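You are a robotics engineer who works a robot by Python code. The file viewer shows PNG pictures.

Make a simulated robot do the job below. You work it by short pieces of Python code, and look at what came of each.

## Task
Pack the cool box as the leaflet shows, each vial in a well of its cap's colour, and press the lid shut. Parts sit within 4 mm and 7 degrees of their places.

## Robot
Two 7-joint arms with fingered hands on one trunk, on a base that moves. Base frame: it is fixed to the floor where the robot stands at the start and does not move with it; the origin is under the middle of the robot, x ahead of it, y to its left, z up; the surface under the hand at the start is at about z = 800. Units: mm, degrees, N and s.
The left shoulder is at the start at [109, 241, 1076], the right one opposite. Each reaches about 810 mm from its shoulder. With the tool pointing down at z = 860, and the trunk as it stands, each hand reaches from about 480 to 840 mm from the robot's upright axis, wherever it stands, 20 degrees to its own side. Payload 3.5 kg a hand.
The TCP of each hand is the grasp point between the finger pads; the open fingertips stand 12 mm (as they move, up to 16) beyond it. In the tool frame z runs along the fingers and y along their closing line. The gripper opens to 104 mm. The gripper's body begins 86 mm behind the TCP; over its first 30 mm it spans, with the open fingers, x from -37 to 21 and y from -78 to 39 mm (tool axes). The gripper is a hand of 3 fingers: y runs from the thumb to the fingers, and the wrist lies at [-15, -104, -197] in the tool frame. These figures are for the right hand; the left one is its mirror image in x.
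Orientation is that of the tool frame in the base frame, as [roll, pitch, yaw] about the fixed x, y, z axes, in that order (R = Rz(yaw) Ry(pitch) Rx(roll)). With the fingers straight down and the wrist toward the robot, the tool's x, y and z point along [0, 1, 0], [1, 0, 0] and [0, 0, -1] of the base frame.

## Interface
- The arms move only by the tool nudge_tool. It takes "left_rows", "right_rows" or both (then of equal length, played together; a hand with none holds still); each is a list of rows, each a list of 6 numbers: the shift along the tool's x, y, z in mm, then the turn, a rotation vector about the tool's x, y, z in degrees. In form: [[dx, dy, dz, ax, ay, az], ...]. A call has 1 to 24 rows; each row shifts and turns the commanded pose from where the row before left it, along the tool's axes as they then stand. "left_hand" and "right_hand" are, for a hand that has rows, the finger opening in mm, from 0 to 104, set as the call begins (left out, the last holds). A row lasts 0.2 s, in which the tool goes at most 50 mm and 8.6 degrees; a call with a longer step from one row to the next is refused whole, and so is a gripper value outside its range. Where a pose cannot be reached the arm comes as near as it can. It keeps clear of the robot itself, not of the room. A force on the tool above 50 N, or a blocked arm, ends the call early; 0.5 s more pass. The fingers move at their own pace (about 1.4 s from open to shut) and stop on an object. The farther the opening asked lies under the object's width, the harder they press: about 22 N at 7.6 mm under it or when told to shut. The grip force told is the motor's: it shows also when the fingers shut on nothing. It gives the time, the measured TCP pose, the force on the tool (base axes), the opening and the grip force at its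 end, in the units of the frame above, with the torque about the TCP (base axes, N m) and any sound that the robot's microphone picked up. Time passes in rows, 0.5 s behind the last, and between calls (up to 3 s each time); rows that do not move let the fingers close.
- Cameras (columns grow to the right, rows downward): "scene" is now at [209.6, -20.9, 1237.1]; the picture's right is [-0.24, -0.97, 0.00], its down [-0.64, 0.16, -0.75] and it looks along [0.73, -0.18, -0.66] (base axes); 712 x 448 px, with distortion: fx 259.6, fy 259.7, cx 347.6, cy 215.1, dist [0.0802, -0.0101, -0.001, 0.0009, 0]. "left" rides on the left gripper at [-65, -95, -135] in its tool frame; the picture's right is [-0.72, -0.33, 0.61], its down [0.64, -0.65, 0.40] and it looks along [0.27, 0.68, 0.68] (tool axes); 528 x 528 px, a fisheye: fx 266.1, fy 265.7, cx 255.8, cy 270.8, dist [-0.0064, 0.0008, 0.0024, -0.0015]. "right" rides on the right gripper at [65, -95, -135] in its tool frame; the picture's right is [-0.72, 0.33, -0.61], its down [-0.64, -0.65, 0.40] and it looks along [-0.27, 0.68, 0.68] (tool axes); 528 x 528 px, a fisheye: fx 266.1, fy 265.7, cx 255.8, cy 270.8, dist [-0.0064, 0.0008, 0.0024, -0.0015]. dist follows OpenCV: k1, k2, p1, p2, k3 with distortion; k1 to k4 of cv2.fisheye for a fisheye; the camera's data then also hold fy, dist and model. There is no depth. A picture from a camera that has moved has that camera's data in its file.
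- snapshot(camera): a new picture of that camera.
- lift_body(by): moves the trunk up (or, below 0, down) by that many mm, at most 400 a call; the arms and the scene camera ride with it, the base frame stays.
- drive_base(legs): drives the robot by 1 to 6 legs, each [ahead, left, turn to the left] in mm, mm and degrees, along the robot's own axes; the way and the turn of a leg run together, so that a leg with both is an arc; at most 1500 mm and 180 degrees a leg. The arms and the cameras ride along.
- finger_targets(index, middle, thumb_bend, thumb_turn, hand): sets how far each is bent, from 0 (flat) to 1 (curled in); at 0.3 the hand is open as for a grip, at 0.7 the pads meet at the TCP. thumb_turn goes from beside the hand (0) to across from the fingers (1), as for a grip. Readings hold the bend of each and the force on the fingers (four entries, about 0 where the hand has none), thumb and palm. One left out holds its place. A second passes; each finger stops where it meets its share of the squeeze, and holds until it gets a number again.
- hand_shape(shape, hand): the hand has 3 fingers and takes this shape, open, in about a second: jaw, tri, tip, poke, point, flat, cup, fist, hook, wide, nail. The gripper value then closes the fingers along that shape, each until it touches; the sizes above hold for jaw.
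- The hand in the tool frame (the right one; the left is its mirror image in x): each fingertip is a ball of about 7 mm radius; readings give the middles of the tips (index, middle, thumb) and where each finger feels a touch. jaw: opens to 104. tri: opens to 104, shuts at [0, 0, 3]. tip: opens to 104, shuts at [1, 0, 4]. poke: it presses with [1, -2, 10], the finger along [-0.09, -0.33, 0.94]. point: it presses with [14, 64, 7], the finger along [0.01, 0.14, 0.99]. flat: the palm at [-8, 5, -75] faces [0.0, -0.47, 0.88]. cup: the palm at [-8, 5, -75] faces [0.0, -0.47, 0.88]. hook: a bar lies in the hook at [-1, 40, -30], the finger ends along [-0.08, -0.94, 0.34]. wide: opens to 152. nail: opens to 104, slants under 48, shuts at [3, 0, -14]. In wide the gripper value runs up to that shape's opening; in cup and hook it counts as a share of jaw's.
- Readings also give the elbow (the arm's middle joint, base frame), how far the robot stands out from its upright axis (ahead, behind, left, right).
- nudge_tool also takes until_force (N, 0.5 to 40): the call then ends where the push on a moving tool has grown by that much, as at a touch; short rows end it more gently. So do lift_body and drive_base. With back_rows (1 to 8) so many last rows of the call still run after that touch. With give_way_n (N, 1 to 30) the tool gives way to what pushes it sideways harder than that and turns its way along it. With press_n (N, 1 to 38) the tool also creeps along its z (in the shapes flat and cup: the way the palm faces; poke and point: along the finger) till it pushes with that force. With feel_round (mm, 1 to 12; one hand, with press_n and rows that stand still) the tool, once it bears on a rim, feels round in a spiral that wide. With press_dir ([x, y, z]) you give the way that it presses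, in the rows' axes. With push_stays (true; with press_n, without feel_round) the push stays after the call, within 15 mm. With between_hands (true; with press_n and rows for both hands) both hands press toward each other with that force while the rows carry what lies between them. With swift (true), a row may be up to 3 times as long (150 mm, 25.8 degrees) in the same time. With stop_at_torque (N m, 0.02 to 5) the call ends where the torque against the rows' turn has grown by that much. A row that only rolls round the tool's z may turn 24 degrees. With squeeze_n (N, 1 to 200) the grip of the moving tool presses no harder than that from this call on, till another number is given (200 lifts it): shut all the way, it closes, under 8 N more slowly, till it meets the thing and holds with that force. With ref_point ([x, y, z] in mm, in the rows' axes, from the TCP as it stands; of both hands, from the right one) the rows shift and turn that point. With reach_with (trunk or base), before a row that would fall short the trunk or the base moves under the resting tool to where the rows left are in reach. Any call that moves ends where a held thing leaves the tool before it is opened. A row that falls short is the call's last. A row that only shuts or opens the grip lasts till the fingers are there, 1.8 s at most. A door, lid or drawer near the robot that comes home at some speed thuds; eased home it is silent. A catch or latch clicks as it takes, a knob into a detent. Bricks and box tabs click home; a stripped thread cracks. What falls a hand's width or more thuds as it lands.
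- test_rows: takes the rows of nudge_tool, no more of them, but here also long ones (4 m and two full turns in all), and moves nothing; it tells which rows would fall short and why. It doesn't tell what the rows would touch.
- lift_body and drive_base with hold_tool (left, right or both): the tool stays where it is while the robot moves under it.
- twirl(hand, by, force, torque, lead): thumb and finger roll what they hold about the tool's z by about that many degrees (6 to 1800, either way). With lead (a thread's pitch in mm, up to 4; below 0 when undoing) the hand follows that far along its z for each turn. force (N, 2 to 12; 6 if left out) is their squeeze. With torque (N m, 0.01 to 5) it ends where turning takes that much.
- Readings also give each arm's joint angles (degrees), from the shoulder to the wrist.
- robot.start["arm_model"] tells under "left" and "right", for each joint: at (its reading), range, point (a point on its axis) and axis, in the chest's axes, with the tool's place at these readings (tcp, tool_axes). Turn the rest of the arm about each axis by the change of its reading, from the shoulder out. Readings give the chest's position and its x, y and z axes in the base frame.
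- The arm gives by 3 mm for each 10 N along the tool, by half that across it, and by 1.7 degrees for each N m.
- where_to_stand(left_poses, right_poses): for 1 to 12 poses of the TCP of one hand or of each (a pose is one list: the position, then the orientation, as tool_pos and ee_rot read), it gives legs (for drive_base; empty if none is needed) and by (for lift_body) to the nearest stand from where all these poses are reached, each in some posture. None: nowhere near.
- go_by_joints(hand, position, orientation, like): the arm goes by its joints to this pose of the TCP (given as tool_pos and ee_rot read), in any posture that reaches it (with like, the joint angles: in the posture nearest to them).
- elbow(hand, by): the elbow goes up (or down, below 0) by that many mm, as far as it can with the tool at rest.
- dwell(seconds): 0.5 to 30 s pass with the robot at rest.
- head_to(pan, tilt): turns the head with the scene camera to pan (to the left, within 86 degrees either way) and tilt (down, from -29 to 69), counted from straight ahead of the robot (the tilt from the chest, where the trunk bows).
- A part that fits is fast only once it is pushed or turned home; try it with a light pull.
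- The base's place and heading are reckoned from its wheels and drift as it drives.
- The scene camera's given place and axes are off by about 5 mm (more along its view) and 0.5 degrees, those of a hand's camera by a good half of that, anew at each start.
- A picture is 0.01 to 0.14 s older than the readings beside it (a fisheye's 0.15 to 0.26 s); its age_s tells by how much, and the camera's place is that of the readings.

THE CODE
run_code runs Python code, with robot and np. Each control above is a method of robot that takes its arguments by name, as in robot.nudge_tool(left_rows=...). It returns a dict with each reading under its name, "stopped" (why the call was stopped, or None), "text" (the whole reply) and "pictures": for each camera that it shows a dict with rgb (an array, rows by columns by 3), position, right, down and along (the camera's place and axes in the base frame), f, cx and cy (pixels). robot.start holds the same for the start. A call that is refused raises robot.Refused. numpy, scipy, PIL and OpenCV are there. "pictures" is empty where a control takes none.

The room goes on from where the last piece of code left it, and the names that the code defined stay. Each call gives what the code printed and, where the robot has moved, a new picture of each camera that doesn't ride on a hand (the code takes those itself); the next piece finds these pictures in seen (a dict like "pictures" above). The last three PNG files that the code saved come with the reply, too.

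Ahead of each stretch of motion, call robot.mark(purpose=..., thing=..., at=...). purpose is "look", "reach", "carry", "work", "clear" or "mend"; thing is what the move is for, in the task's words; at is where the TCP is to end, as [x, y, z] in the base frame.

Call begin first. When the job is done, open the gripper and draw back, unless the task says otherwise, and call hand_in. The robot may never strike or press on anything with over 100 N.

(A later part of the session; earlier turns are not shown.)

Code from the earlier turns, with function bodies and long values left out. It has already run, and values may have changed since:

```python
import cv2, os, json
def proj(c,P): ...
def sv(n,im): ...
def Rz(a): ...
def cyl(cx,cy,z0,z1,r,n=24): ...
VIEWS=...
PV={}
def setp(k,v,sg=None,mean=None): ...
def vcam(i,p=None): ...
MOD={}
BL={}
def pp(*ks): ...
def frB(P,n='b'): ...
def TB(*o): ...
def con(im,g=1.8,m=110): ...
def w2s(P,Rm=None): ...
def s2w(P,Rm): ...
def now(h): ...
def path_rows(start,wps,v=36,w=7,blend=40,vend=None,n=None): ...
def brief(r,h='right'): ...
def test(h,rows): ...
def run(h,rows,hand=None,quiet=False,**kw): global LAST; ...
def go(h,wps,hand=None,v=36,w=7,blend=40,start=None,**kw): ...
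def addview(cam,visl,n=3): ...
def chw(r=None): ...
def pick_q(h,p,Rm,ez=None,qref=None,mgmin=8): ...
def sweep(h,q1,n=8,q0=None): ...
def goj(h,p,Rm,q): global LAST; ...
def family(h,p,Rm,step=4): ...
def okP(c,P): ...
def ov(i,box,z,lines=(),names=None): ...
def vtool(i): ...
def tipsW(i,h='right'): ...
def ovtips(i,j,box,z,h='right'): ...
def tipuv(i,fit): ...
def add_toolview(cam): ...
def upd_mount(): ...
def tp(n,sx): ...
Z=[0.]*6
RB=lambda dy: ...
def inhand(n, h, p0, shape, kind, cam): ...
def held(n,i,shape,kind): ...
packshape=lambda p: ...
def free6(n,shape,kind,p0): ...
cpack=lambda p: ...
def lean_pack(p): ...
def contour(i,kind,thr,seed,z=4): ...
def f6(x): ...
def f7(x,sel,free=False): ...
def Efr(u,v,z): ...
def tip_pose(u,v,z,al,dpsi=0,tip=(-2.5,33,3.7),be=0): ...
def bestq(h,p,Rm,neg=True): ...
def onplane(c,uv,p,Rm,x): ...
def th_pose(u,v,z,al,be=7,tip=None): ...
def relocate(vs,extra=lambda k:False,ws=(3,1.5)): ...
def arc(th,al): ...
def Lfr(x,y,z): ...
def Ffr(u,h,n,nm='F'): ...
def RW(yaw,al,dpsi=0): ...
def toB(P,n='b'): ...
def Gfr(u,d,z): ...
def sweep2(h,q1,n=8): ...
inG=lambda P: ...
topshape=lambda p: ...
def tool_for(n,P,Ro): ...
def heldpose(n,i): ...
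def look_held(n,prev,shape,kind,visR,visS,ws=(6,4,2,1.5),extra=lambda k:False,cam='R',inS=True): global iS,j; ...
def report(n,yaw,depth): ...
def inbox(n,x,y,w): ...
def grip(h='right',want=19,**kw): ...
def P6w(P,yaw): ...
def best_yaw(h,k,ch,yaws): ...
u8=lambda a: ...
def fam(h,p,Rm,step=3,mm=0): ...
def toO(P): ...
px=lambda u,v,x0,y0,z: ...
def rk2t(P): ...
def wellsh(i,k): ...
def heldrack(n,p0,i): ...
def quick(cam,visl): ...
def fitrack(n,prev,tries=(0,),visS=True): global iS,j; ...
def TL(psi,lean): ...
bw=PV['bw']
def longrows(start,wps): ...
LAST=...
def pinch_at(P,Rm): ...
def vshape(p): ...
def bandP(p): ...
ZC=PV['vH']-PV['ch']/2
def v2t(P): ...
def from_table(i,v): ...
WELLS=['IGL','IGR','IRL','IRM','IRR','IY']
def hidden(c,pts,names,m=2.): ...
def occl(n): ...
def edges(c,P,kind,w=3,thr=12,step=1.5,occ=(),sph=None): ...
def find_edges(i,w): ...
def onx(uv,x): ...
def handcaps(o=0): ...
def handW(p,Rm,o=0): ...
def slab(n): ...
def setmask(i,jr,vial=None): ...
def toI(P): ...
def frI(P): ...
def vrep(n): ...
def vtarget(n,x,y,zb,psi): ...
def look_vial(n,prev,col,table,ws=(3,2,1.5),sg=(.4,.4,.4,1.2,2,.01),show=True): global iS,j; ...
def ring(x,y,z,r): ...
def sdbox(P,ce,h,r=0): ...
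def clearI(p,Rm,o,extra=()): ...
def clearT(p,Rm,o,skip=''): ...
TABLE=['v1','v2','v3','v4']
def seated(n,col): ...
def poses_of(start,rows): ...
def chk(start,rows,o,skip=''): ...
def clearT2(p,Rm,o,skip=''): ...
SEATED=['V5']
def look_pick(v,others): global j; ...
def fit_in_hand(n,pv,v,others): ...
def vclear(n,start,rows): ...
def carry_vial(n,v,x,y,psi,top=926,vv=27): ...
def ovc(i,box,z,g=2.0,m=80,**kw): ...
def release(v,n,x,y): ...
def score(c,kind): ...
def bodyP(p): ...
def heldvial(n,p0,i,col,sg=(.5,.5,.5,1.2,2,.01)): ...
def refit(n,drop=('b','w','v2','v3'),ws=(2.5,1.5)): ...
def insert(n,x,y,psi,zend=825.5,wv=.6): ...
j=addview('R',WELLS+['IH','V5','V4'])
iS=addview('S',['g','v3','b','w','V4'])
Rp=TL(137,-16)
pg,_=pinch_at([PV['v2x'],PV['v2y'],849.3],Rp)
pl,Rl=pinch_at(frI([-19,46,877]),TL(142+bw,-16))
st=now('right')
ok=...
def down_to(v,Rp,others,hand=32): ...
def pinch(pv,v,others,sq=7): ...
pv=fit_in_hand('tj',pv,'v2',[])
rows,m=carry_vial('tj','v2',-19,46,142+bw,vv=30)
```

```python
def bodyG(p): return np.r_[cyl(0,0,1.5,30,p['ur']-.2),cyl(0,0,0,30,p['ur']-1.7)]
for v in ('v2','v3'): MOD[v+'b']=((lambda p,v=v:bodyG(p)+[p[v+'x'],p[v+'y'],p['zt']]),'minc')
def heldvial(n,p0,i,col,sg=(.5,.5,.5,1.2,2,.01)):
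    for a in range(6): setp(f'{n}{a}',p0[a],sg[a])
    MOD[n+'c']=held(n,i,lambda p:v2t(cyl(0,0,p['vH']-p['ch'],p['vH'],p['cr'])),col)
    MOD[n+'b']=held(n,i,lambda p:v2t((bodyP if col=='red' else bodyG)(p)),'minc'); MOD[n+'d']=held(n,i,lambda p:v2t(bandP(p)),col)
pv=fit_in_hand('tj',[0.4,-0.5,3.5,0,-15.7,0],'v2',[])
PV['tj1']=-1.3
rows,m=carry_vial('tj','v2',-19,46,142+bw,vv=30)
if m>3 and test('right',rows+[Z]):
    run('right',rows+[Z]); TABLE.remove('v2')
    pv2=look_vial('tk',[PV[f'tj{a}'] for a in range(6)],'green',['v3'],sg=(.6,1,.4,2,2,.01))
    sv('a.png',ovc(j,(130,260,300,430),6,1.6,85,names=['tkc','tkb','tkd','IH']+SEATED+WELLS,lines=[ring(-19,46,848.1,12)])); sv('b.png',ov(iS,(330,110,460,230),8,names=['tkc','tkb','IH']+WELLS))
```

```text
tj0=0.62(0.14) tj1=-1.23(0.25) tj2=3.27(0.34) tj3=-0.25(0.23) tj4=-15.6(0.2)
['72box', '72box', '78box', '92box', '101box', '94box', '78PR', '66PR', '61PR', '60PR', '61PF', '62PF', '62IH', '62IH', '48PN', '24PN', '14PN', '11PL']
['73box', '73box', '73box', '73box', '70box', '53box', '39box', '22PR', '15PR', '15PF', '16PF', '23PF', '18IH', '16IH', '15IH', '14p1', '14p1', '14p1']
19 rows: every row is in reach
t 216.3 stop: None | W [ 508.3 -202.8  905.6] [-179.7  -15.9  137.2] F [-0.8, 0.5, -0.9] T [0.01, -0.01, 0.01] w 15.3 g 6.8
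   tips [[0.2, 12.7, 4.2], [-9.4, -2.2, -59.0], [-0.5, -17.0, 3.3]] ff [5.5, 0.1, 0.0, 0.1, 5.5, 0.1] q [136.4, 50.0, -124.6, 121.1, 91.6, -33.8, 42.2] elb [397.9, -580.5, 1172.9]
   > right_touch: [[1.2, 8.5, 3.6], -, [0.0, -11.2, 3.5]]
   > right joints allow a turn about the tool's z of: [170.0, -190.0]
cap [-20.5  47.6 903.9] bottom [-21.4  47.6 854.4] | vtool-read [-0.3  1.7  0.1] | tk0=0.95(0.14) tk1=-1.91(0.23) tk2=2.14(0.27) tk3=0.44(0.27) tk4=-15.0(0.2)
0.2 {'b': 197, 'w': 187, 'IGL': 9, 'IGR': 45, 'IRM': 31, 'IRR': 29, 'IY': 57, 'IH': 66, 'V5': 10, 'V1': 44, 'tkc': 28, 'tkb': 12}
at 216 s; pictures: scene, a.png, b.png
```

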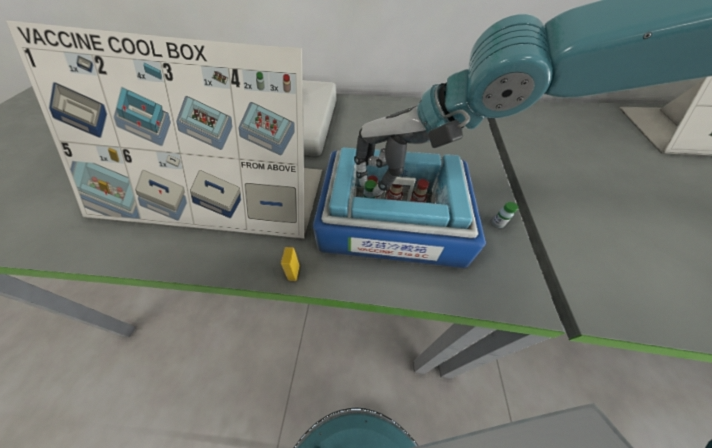

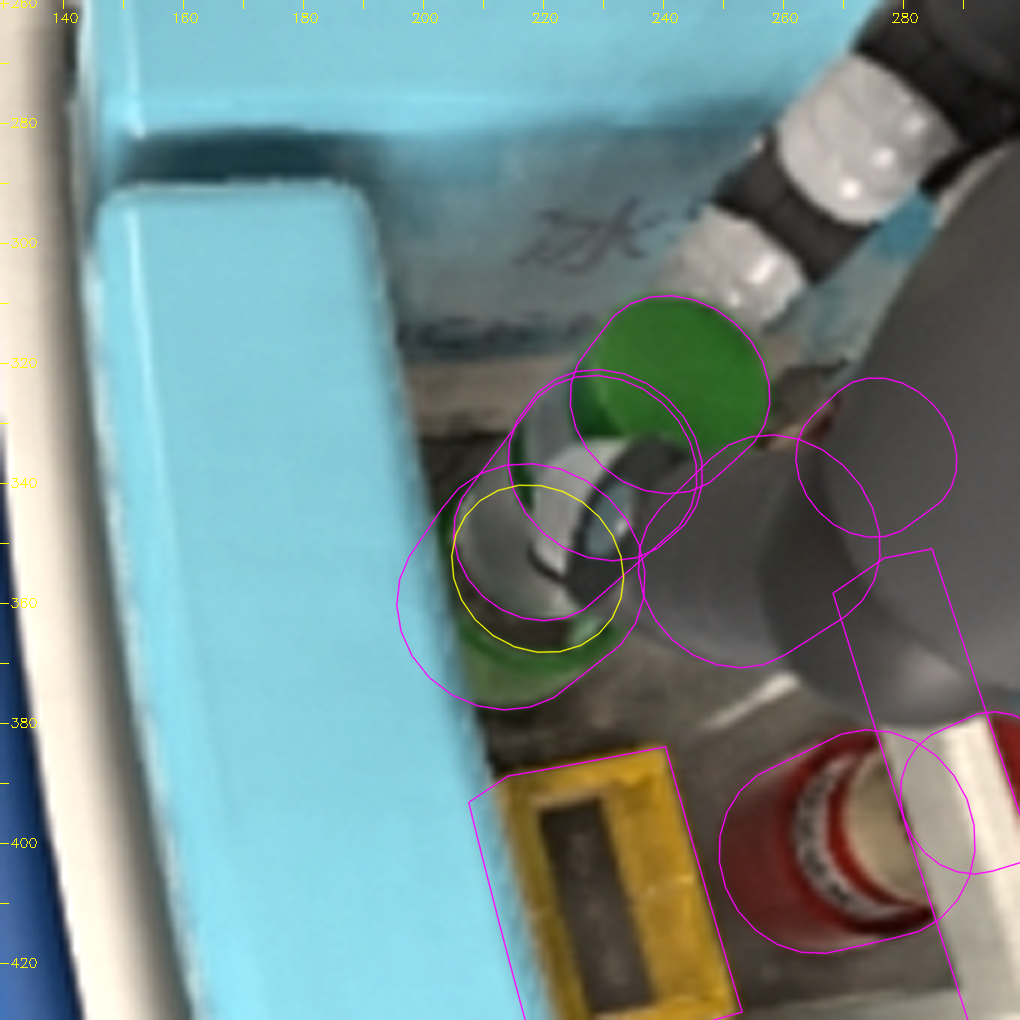

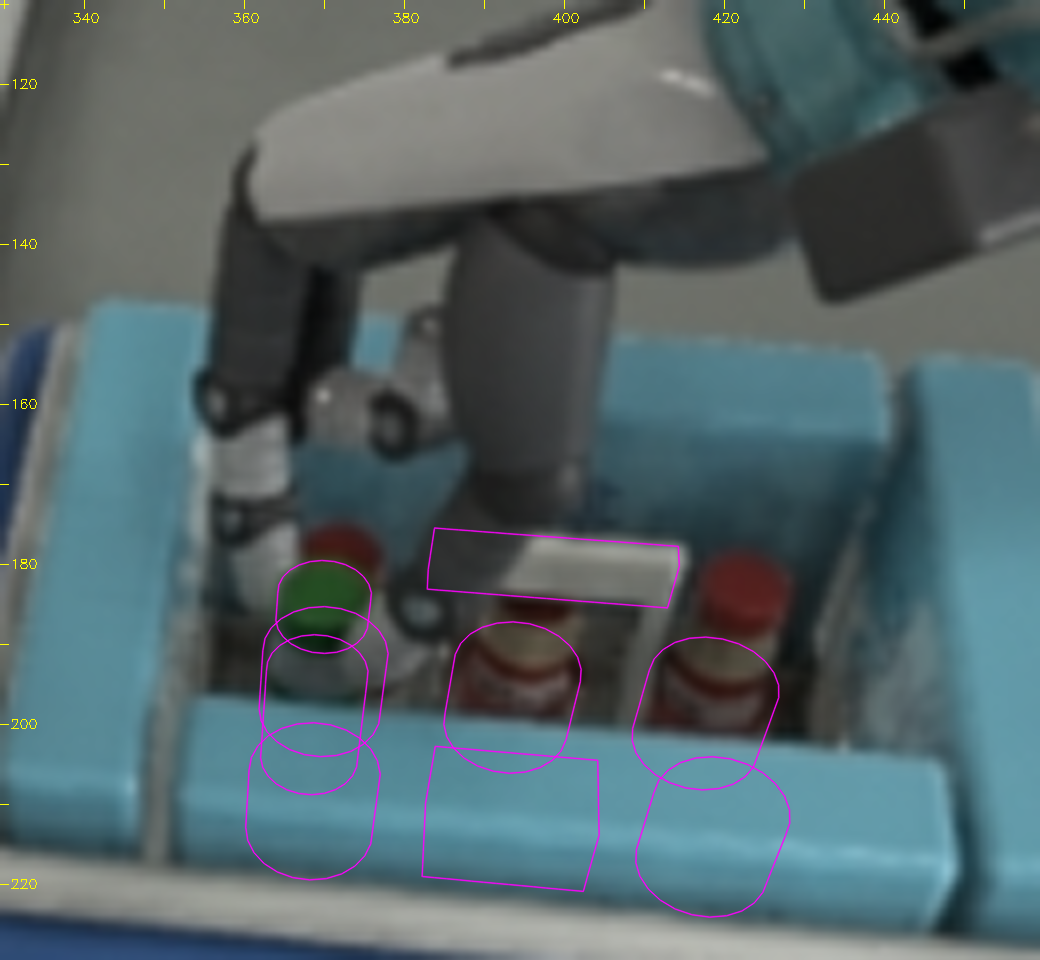

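```python
VIEWS[iS]['vis']+=['IH','V1']
relocate([j,iS],lambda k:k in('Ix','Iy','Iw') or k[:-1]=='tk',(2.5,1.5)); pp('Ix','Iy','Iw'); print(toB([PV['Ix'],PV['Iy'],0]))
vrep('tk'); refit('tk',drop=('b','w','v3')); vrep('tj')
sv('a.png',ovc(j,(170,290,290,440),7,1.8,75,names=['tkc','tkb','tkd','IH','IY','IRM'],lines=[ring(-19,46,848.1,12),ring(-19,46,848.1,15.1)]))
```

```text
Ix=521.1(0.1) Iy=-251.6(0.1) Iw=-4.78(0.10)
[ 0.3 -0.8  0. ]
cap [-19.5  47.9 902.4] bottom [-20.8  47.7 852.9] | vtool-read [-0.4  0.8 -1.1] | tk0=0.84(0.14) tk1=-1.62(0.23) tk2=2.43(0.27) tk3=0.73(0.27) tk4=-14.9(0.2)
cap [-19.6  47.9 902.5] bottom [-20.9  47.6 853. ] | vtool-read [-0.6  0.7 -1. ] | tk0=0.82(0.14) tk1=-1.56(0.22) tk2=2.50(0.27) tk3=0.80(0.26) tk4=-14.9(0.2)
{'IGL': 10, 'IGR': 44, 'IRM': 34, 'IRR': 31, 'IY': 55, 'IH': 71, 'V5': 11, 'V1': 41, 'tkc': 26, 'tkb': 11}
n119_0=-0.97(0.19) n119_1=-0.06(0.20) n119_2=-0.01(0.19) n119_3=0.00(0.05) n119_4=0.06(0.05) n119_5=-0.02(0.05)
cap [-19.5  48.1 901.7] bottom [-19.8  48.2 852.1] | vtool-read [-0.6  0.7 -1. ] | tj0=0.62(0.00) tj1=-1.30(0.00) tj2=3.27(0.00) tj3=-0.25(0.00) tj4=-15.6(0.0)
at 216 s; pictures: a.png
```

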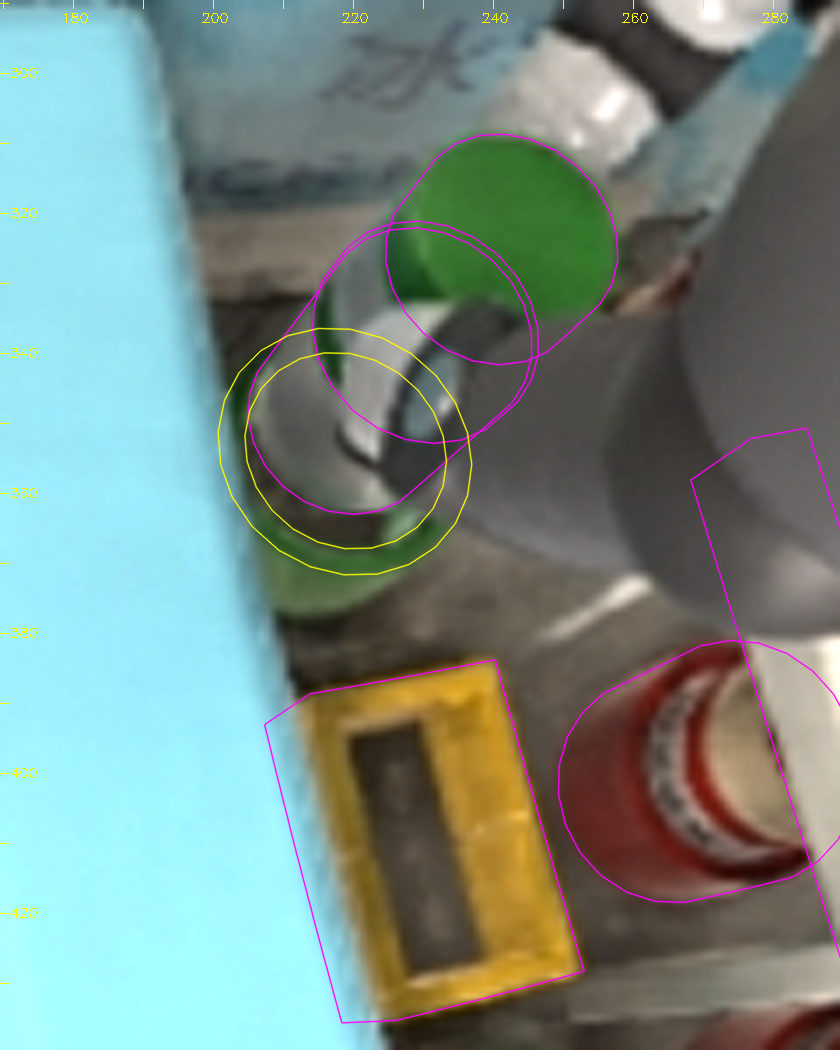

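```python
for a,v in enumerate([0.72,-1.45,2.9,0.3,-15.2,0]): PV[f'tl{a}']=v
insert('tl',-19,46,142+bw,zend=825.3,wv=.85)
```

```text
['10PN', '10PN', '9PN', '9PN', '8PN', '7PN', '7PN', '7PN', '6IH', '5IH', '4IH']
11 rows: every row is in reach
t 219.2 stop: stopped in row 11 (right hand): the force on the tool changed by as much as was asked; the commanded pose now lies on the row's line, as far along as the tool got | W [ 509.6 -203.8  879.2] [179.7 -15.2 137.4] F [-0.5, 0.1, 0.9] T [-0.03, -0.04, 0.02] w 14.6 g 7.2
   tips [[0.2, 12.7, 4.2], [-9.4, -2.2, -59.0], [1.3, -17.6, 3.0]] ff [6.4, 0.0, 0.0, 0.0, 6.4, 0.0] q [129.5, 51.0, -122.9, 121.4, 82.6, -33.0, 45.9] elb [405.0, -580.7, 1148.8]
   > right_touch: [[0.8, 7.8, 4.2], -, [0.7, -10.4, 2.5]]
   > right joints allow a turn about the tool's z of: [170.0, -10.0]
   > stopped in row 11 (right hand): the force on the tool changed by as much as was asked; the commanded pose now lies on the row's line, as far along as the tool got
foot by reading [-17.5  46.4 827. ]
at 219 s; pictures: scene
```

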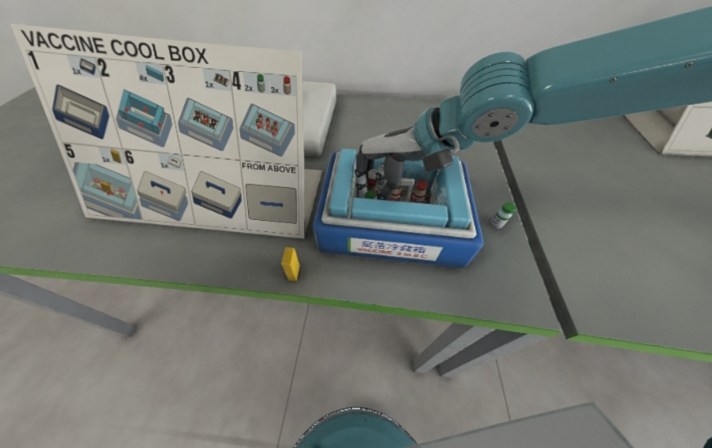

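```python
release('v2','2',-19,46)
Rp=TL(212,-11); pg,_=pinch_at([PV['v3x'],PV['v3y'],849.3],Rp); pl,Rl=pinch_at(frI([-19,-46,877]),TL(220+bw,-11))
print(clearT2(pg,Rp,9,'v3'),clearT2(pl,Rl,4))
st=now('right')
ok=test('right',longrows(st,[(st[0]+[0,0,72],st[1]),(pg+[0,0,90],Rp),(pg,Rp),(pg+[0,0,125],Rp),(pl+[0,0,100],Rl),(pl,Rl)]))
rows=path_rows(st,[(st[0]+[0,0,70],st[1]),(pg+[0,10,92],Rp),(pg+[0,0,28],Rp)],v=30,w=7.5,blend=[26,32])
m=chk(st,rows,4,'')
j=addview('R',WELLS+['IH','V5','V1']); setmask(j,j); relocate([j]); print(vtool(j)[0]-now('right')[0])
sv('a.png',ovc(j,(150,260,340,470),5,1.6,85,names=SEATED+['IH']+WELLS))
```

```text
t 220.7 stop: None | W [ 509.7 -203.8  878.9] [179.7 -15.2 137.4] F [-0.3, 0.3, -0.6] T [0.03, 0.0, 0.02] w 23.8 g 0.0
   tips [[1.2, 18.8, 4.4], [-9.2, -4.3, -52.3], [-0.5, -20.1, 2.7]] ff [0.1, 0.0, 0.1, 0.1, 0.1, 0.0] q [129.5, 51.0, -122.9, 121.4, 82.6, -32.9, 45.9] elb [405.0, -580.7, 1148.8]
   > right joints allow a turn about the tool's z of: [170.0, -10.0]
(np.float64(27.385313907975743), 'box') (np.float64(2.1522837287585723), 'PN')
6 rows: every row is in reach
['5PL', '12PN', '30PN', '37IH', '32IH', '32IH', '31IH', '28PR', '28PR', '28PR', '29PR', '41PR', '55PR', '56box', '44v3', '27v3', '20v3']
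[-1.5 -0.5 -0.6]
at 221 s; pictures: scene, a.png
```

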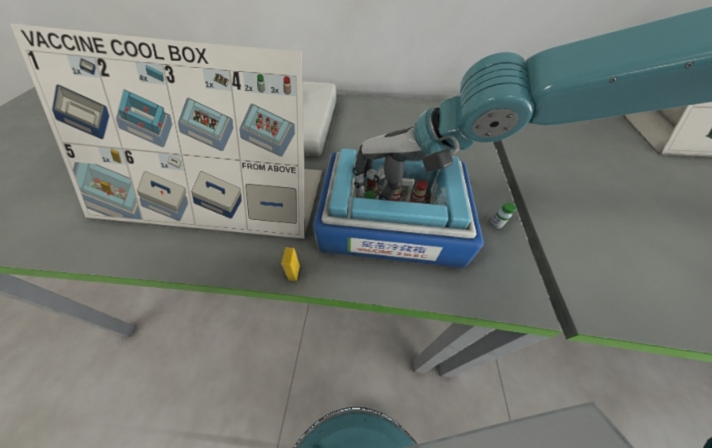

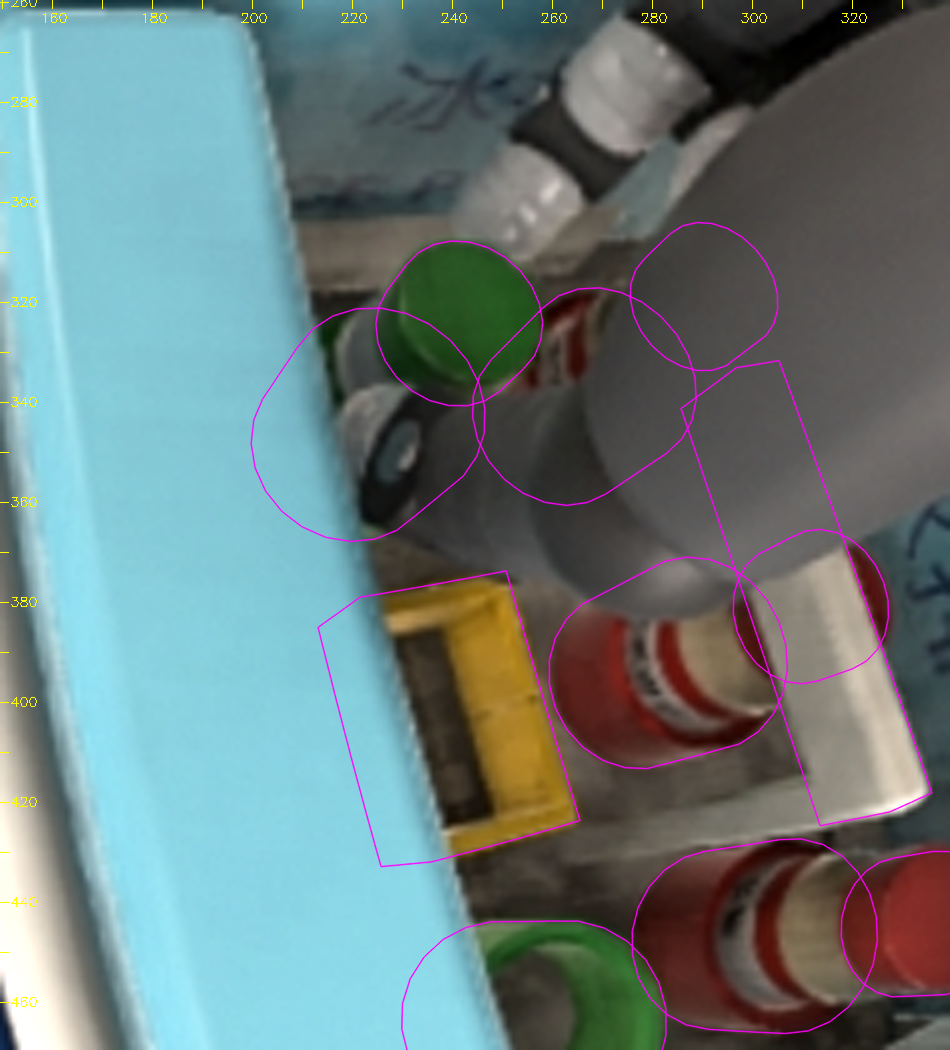

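```python
Rp=TL(212,-12); pg,_=pinch_at([PV['v3x'],PV['v3y'],849.3],Rp)
rows=path_rows(st,[(st[0]+[0,0,70],st[1]),(pg+[0,10,92],Rp),(pg+[0,0,28],Rp)],v=30,w=7.5,blend=[26,32])
robot.mark(purpose='reach',thing='green vial',at=[float(x) for x in pg])
if test('right',rows):
    run('right',rows)
    pv=look_pick('v3',[])
    print(vtool(j)[0]-now('right')[0])
    if np.abs((vtool(j)[0]-now('right')[0])[:2]).max()<3.5:
        pv=down_to('v3',Rp,[])
    sv('a.png',ov(j,(100,200,380,480),3.8))
```

```text
17 rows: every row is in reach
t 224.6 stop: None | W [ 511.4 -453.4  882.5] [-180.   -11.8 -148.5] F [0.5, -0.6, 0.0] T [-0.02, -0.03, 0.0] w 23.8 g 0.1
   tips [[1.2, 18.8, 4.4], [-9.7, -3.7, -47.5], [-0.5, -20.1, 2.7]] ff [0.1, 0.0, 0.0, 0.1, 0.1, 0.1] q [117.8, 67.1, -108.9, 87.4, 132.8, -93.6, -85.4] elb [365.4, -641.3, 1099.1]
   > right joints allow a turn about the tool's z of: [240.0, -100.0]
vial in tool [ -5.   -1.3  31.3   0.  -11.8   0. ] by reading [-6.2 -0.7 32.4] {'v3': 31, 'v3b': 32, 'v3d': 16, 'b': 118}
[ 0.6  1.  -1.4]
6 rows: every row is in reach
t 226.0 stop: None | W [ 510.3 -454.3  849.9] [-179.9  -11.8 -148.1] F [-0.3, -0.3, 0.0] T [0.01, 0.0, -0.01] w 30.8 g 0.0
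   tips [[-0.1, 23.2, 4.0], [-9.7, -3.7, -47.5], [-0.3, -23.6, 2.9]] ff [0.1, 0.0, 0.1, 0.0, 0.0, 0.1] q [113.6, 66.8, -109.2, 86.7, 131.4, -90.6, -88.4] elb [366.1, -639.1, 1090.1]
   > right joints allow a turn about the tool's z of: [230.0, -100.0]
vial in tool [  0.4  -0.2   1.5  -0.  -11.8   0. ] by reading [-0.9 -0.5  0.2] {'v3': 44, 'v3b': 26, 'v3d': 9, 'b': 94}
at 226 s; pictures: scene, a.png
```

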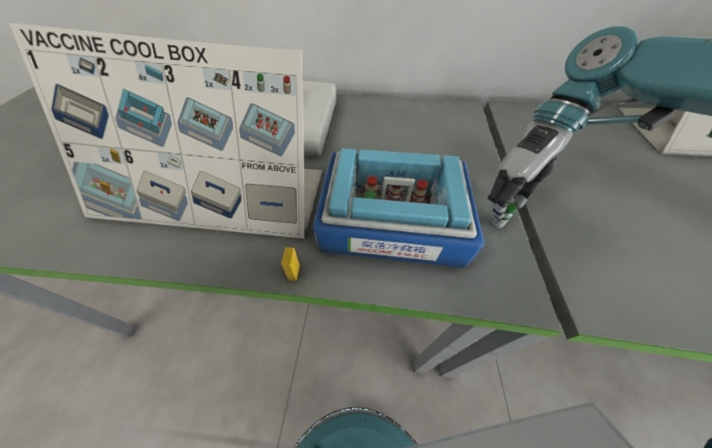

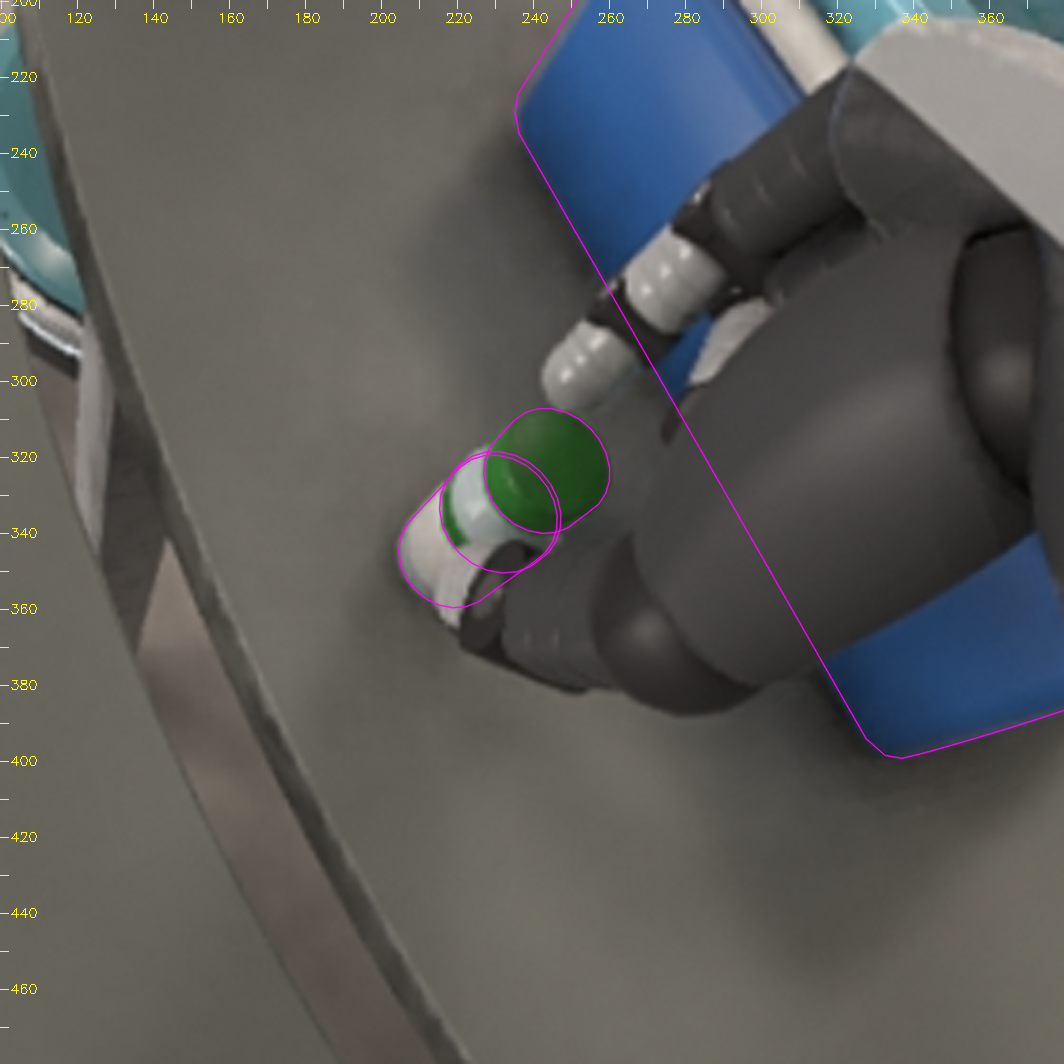

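```python
pv=pinch(pv,'v3',[]); pv=fit_in_hand('tm',pv,'v3',[])
sv('a.png',ov(j,(180,280,290,390),9))
rows,m=carry_vial('tm','v3',-19,-46,221+bw,vv=26); print(m,test('right',rows))
```

```text
trim [ 0.   0.2 -2.4]
t 227.3 stop: None | W [ 511.7 -455.3  853.2] [-179.9  -11.8 -148.1] F [0.1, -0.2, 0.1] T [0.02, 0.02, -0.03] w 17.0 g 6.9
   tips [[-0.4, 13.9, 4.1], [-9.1, -2.6, -50.2], [-0.1, -16.8, 2.9]] ff [6.0, 0.0, 0.1, 0.1, 6.0, 0.0] q [113.9, 66.9, -109.0, 86.8, 131.4, -90.8, -88.2] elb [367.2, -639.0, 1089.3]
   > right_touch: [[0.3, 7.8, 4.0], -, [-1.0, -11.5, 3.7]]
   > right joints allow a turn about the tool's z of: [230.0, -100.0]
vial in tool [ -0.3   0.2   4.3  -0.1 -11.8   0. ] by reading [-1.   1.   3.6] {'v3': 35, 'v3b': 28, 'v3d': 10, 'b': 111}
tm0=-0.72(0.15) tm1=-0.62(0.27) tm2=4.39(0.36) tm3=-1.21(0.25) tm4=-11.1(0.2)
['30box', '40box', '53box', '68box', '83box', '84PR', '72PR', '63PR', '61PR', '61PR', '58PR', '41PN', '21PN', '11PN', '8PN']
['58box', '58box', '58box', '58box', '59box', '54box', '41box', '25PR', '14PR', '14PR', '19PR', '16IH', '15p2', '15p2', '15p2']
15 rows: every row is in reach
8.098665916206517 True
at 227 s; pictures: scene, a.png
```

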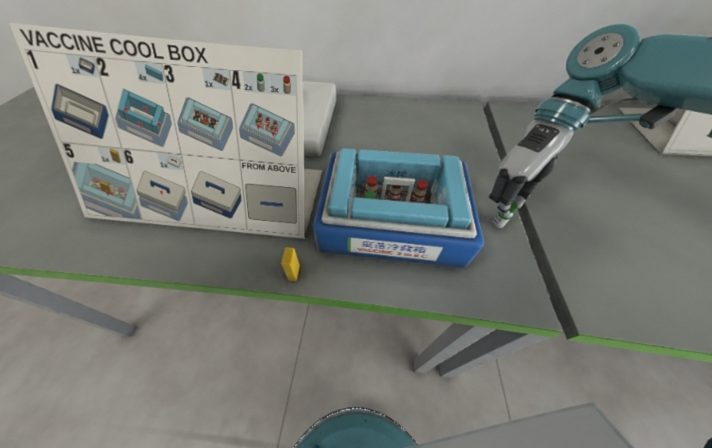

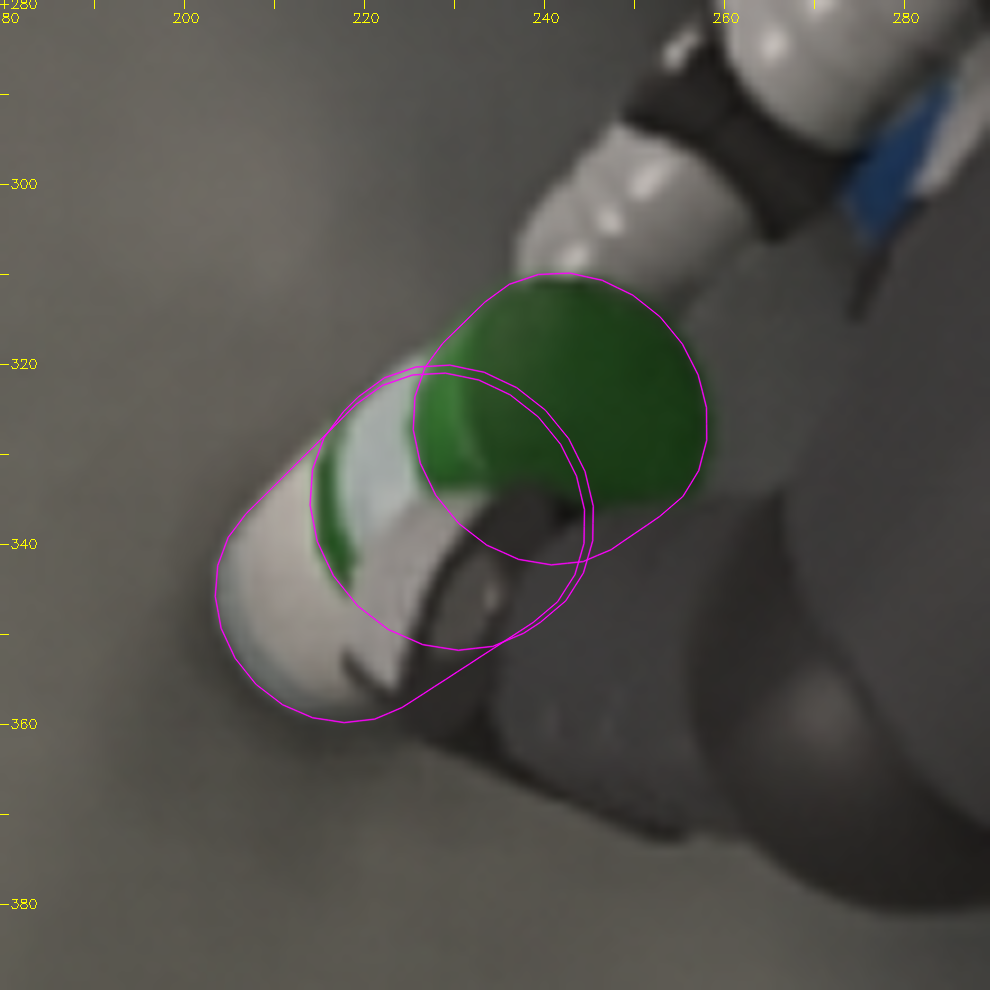

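```python
run('right',rows+[Z]); TABLE.remove('v3')
pv2=look_vial('tn',[PV[f'tm{a}'] for a in range(6)],'green',[],sg=(.6,1,.4,1.5,1.5,.01)); refit('tn'); vrep('tm')
sv('a.png',ovc(j,(130,260,300,430),6,1.6,85,names=['tnc','tnb','tnd','IH']+SEATED+WELLS,lines=[ring(-19,-46,848.1,12),ring(-19,-46,848.1,15.1)])); sv('b.png',ov(iS,(350,110,480,230),8,names=['tnc','tnb','IH']+WELLS))
```

```text
t 230.7 stop: None | W [ 496.  -295.4  903.7] [-178.6  -11.4 -143.6] F [0.4, 0.1, -0.5] T [-0.01, -0.02, -0.03] w 14.9 g 6.9
   tips [[-0.4, 13.9, 4.1], [-8.1, -3.0, -58.5], [-0.1, -16.8, 2.9]] ff [5.6, 0.0, 0.0, 0.0, 5.8, 0.0] q [117.6, 48.2, -105.0, 93.1, 135.9, -82.3, -69.7] elb [425.9, -562.8, 1120.4]
   > right_touch: [[-0.8, 8.4, 3.4], -, [-0.7, -11.0, 3.3]]
   > right joints allow a turn about the tool's z of: [240.0, -110.0]
cap [-21.7 -46.5 901.9] bottom [-21.1 -47.7 852.4] | vtool-read [-0.9  0.2  1.6] | tn0=-0.55(0.11) tn1=-0.99(0.16) tn2=3.44(0.21) tn3=0.32(0.26) tn4=-11.1(0.2)
0.13 {'b': 444, 'w': 196, 'IGR': 6, 'IRM': 7, 'IRR': 20, 'IY': 7, 'V1': 18, 'tnc': 31, 'tnb': 12}
cap [-19.9 -46.9 900.6] bottom [-19.1 -48.2 851.1] | vtool-read [ 1.  -0.5  0.6] | tn0=-0.64(0.13) tn1=-0.80(0.22) tn2=3.69(0.27) tn3=0.52(0.28) tn4=-11.1(0.2)
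{'V1': 9, 'tnc': 30, 'tnb': 10}
n125_0=0.16(0.23) n125_1=-0.40(0.31) n125_2=-0.43(0.37) n125_3=-0.03(0.06) n125_4=-0.02(0.06) n125_5=-0.02(0.07)
cap [-20.1 -46.8 899.9] bottom [-20.3 -47.  850.3] | vtool-read [ 1.  -0.5  0.6] | tm0=-0.72(0.00) tm1=-0.62(0.00) tm2=4.39(0.00) tm3=-1.21(0.00) tm4=-11.1(0.0)
at 231 s; pictures: scene, a.png, b.png
```

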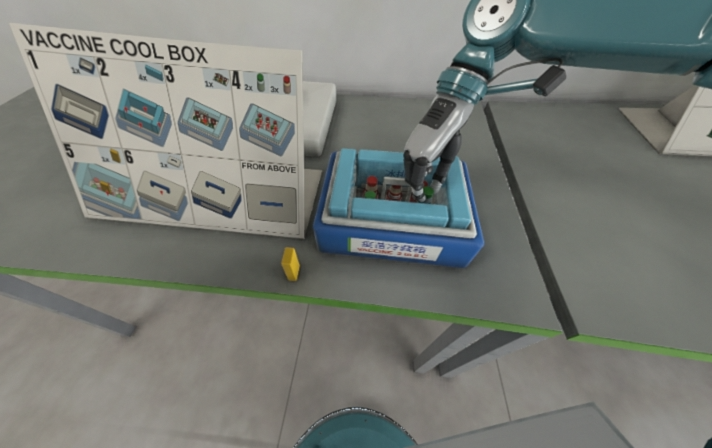

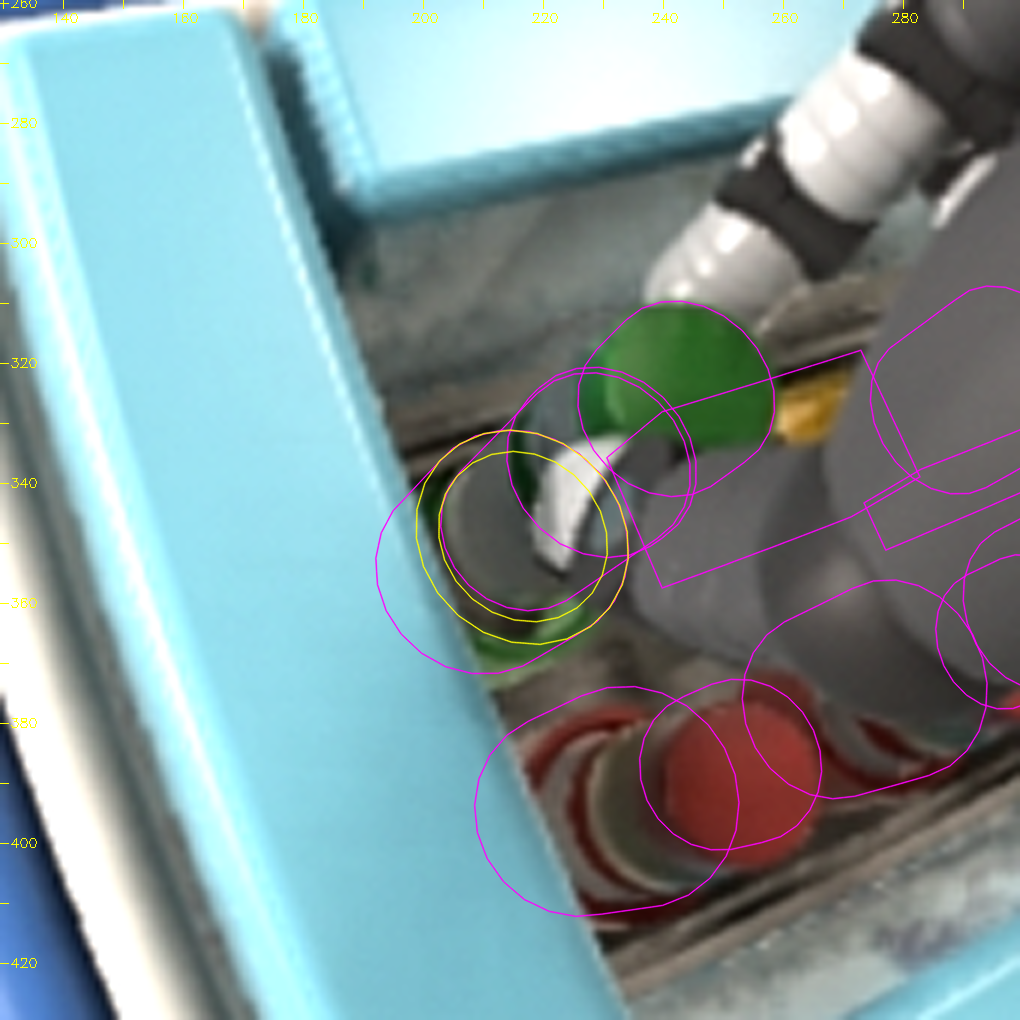

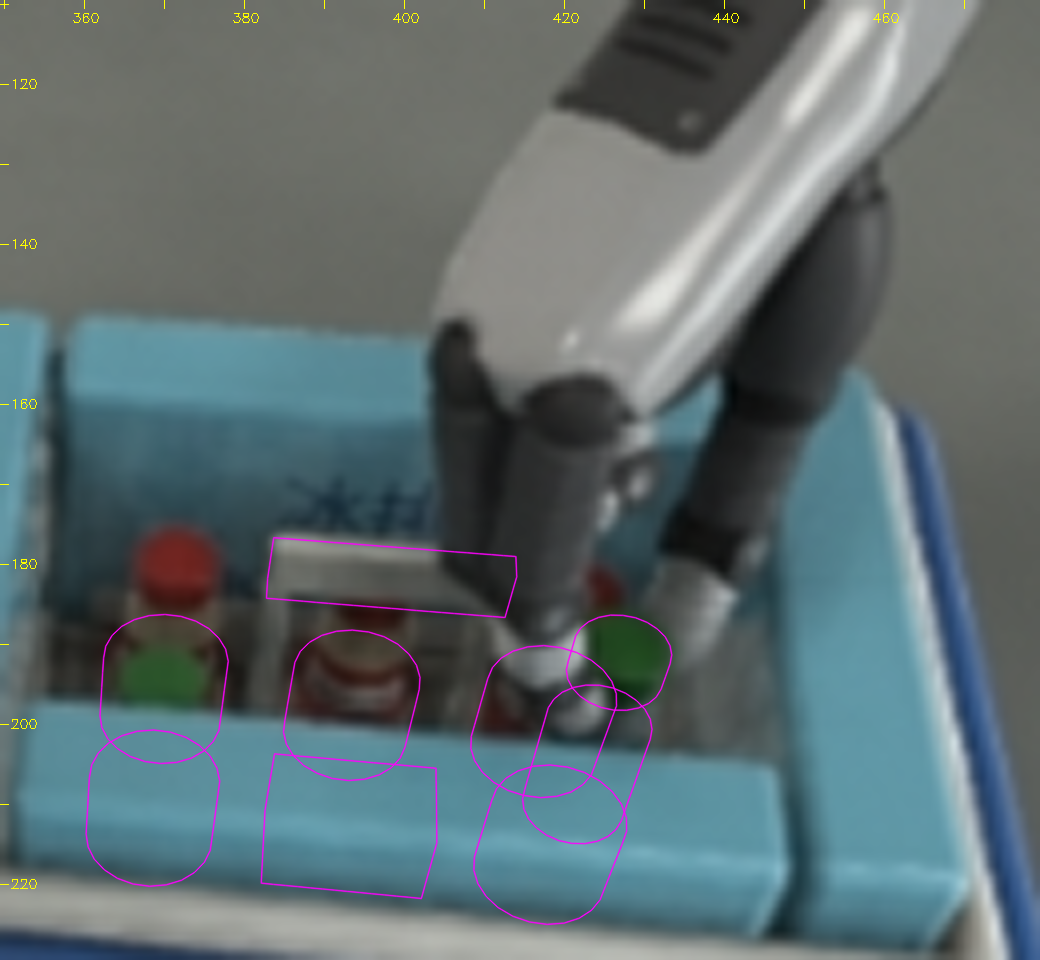

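```python
VIEWS[j]['vis']+=['b','w']
relocate([j,iS],lambda k:k[:-1]=='tn',(5,3,2,1.5)); vrep('tn'); print({k[1]:len(v[0]) for k,v in BL.items() if k[0]==j})
a=ovc(j,(180,300,290,420),6,1.8,80,names=['tnc','tnb','V1','IRR','IY'],lines=[ring(-19,-46,848.1,12),ring(-19,-46,848.1,15.1),ring(19,-46,848.1,15.1)])
VIEWS[j]['vis']=[k for k in VIEWS[j]['vis'] if k not in('b','w')]
relocate([j,iS],lambda k:k[:-1]=='tn',(2,1.5)); vrep('tn'); vrep('tm'); print({k[1]:len(v[0]) for k,v in BL.items() if k[0]==j})
b=ovc(j,(180,300,290,420),6,1.8,80,names=['tnc','tnb','V1','IRR','IY'],lines=[ring(-19,-46,848.1,12),ring(-19,-46,848.1,15.1),ring(19,-46,848.1,15.1)])
sv('a.png',np.concatenate([a,b],1))
```

```text
cap [-21.7 -46.5 901.7] bottom [-21.1 -47.7 852.2] | vtool-read [-0.9  0.2  1.4] | tn0=-0.57(0.11) tn1=-1.02(0.16) tn2=3.37(0.20) tn3=0.28(0.25) tn4=-11.0(0.2)
{'IGR': 6, 'IRM': 7, 'IRR': 21, 'IY': 7, 'V1': 18, 'tnc': 31, 'tnb': 12, 'b': 400, 'w': 194}
cap [-21.7 -46.4 901.6] bottom [-21.2 -47.5 852.1] | vtool-read [-1.   0.4  1.2] | tn0=-0.51(0.12) tn1=-1.14(0.20) tn2=3.23(0.25) tn3=0.17(0.26) tn4=-11.1(0.2)
cap [-22.1 -46.1 900.4] bottom [-22.3 -46.3 850.9] | vtool-read [-1.   0.4  1.2] | tm0=-0.72(0.00) tm1=-0.62(0.00) tm2=4.39(0.00) tm3=-1.21(0.00) tm4=-11.1(0.0)
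{'IGR': 6, 'IRM': 7, 'IRR': 20, 'IY': 7, 'V1': 18, 'tnc': 31, 'tnb': 12}
at 231 s; pictures: a.png
```

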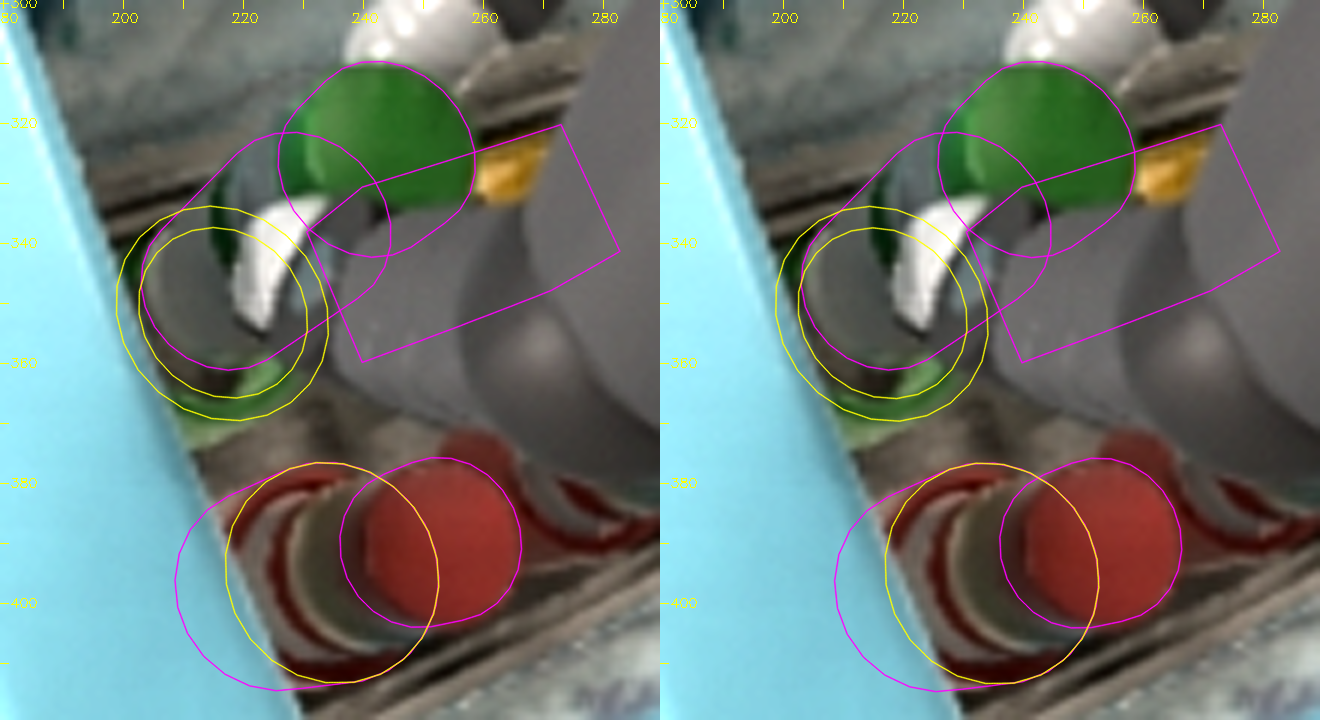

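```python
for a,v in enumerate([-0.6,-1.0,3.7,-0.2,-11.1,0]): PV[f'to{a}']=v
insert('to',-19.1,-46,221+bw,zend=825.3,wv=.9)
```

```text
['5PN', '6PN', '5PN', '4PN', '4PN', '4PN', '3PN', '3PN', '2PN', '2PN', '2PN']
11 rows: every row is in reach
t 233.2 stop: None | W [ 498.  -294.8  880.1] [-179.6  -11.3 -143.5] F [0.1, -0.2, 0.1] T [0.04, 0.0, 0.01] w 14.9 g 7.0
   tips [[-0.4, 13.9, 4.1], [-8.1, -3.0, -58.5], [-0.1, -16.8, 2.9]] ff [5.7, 0.0, 0.0, 0.1, 5.9, 0.0] q [114.1, 48.1, -104.9, 92.1, 134.7, -80.5, -72.1] elb [426.0, -561.2, 1107.6]
   > right_touch: [[-0.9, 7.7, 4.4], -, [-1.0, -11.1, 3.2]]
   > right joints allow a turn about the tool's z of: [240.0, -110.0]
foot by reading [-18.9 -45.8 826.8]
at 233 s; pictures: scene
```

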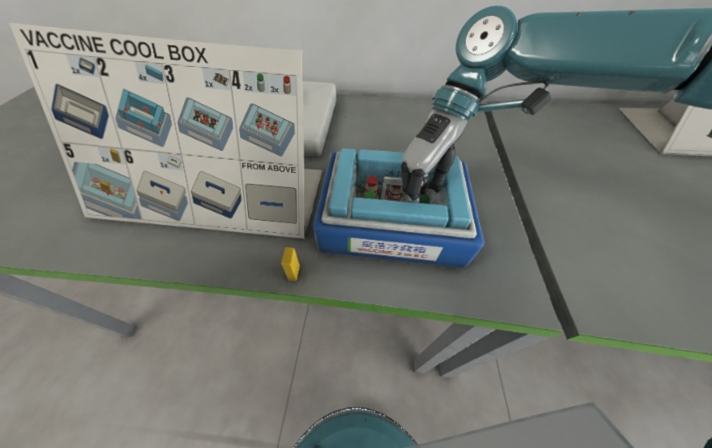

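```python
release('v3','3',-19,-46)
# leaflet plane, rectified from several pictures
A=np.array([460,-83,800.]); Bv=np.array([607,-96,1067.]); up=(Bv-A)/np.linalg.norm(Bv-A); lf=Rz(-5)@[0,1,0]; lf-=up*(lf@up); lf/=np.linalg.norm(lf)
def leaf(c,u0,u1,v0,v1,s):
    U,V=np.meshgrid(u1-(np.arange(int((u1-u0)*s))+.5)/s,v1-(np.arange(int((v1-v0)*s))+.5)/s); uv=proj(c,A+U[...,None]*lf+V[...,None]*up).astype(np.float32)
    return cv2.remap(c['rgb'],uv[...,0],uv[...,1],cv2.INTER_CUBIC)
P5=A+360*lf+70*up
cand=[]
for i,v in enumerate(VIEWS):
    if v.get('pseudo'): continue
    c=vcam(i); d=P5-c['position']; uv=proj(c,P5); n=np.cross(up,lf)
    if d@c['along']>0 and 10<uv[0]<c['rgb'].shape[1]-10 and 10<uv[1]<c['rgb'].shape[0]-10:
        sc=np.sqrt(abs(np.cross(proj(c,P5+lf)-uv,proj(c,P5+up)-uv))); cand.append((round(float(sc),2),i,v['cam']))
cand.sort(reverse=True); print(cand[:14])
iS=addview('S',['b','w','g'],n=8)
ids=[c[1] for c in cand[:5]]+[iS]
ims=[con(leaf(vcam(i),290,430,0,140,3.3),1.5,120) for i in ids]
sv('a.png',np.concatenate([np.concatenate(ims[:3],1),np.concatenate(ims[3:],1)],0))
```

```text
t 234.9 stop: None | W [ 497.9 -294.9  879.9] [-179.6  -11.4 -143.5] F [0.0, 0.1, -0.3] T [-0.01, 0.01, 0.0] w 23.5 g 0.0
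   tips [[-0.8, 18.9, 3.9], [-7.8, -4.6, -50.4], [-0.5, -21.5, 3.4]] ff [0.1, 0.0, 0.0, 0.0, 0.0, 0.0] q [114.1, 48.2, -104.9, 92.1, 134.7, -80.5, -72.1] elb [426.0, -561.2, 1107.6]
   > right joints allow a turn about the tool's z of: [240.0, -110.0]
[(0.74, 66, 'L'), (0.67, 0, 'S'), (0.54, 120, 'S'), (0.53, 126, 'S'), (0.53, 115, 'S'), (0.53, 112, 'S'), (0.53, 106, 'S'), (0.53, 101, 'S'), (0.53, 98, 'S'), (0.53, 95, 'S'), (0.53, 92, 'S'), (0.53, 90, 'S'), (0.53, 88, 'S'), (0.53, 86, 'S')]
at 235 s; pictures: scene, a.png
```

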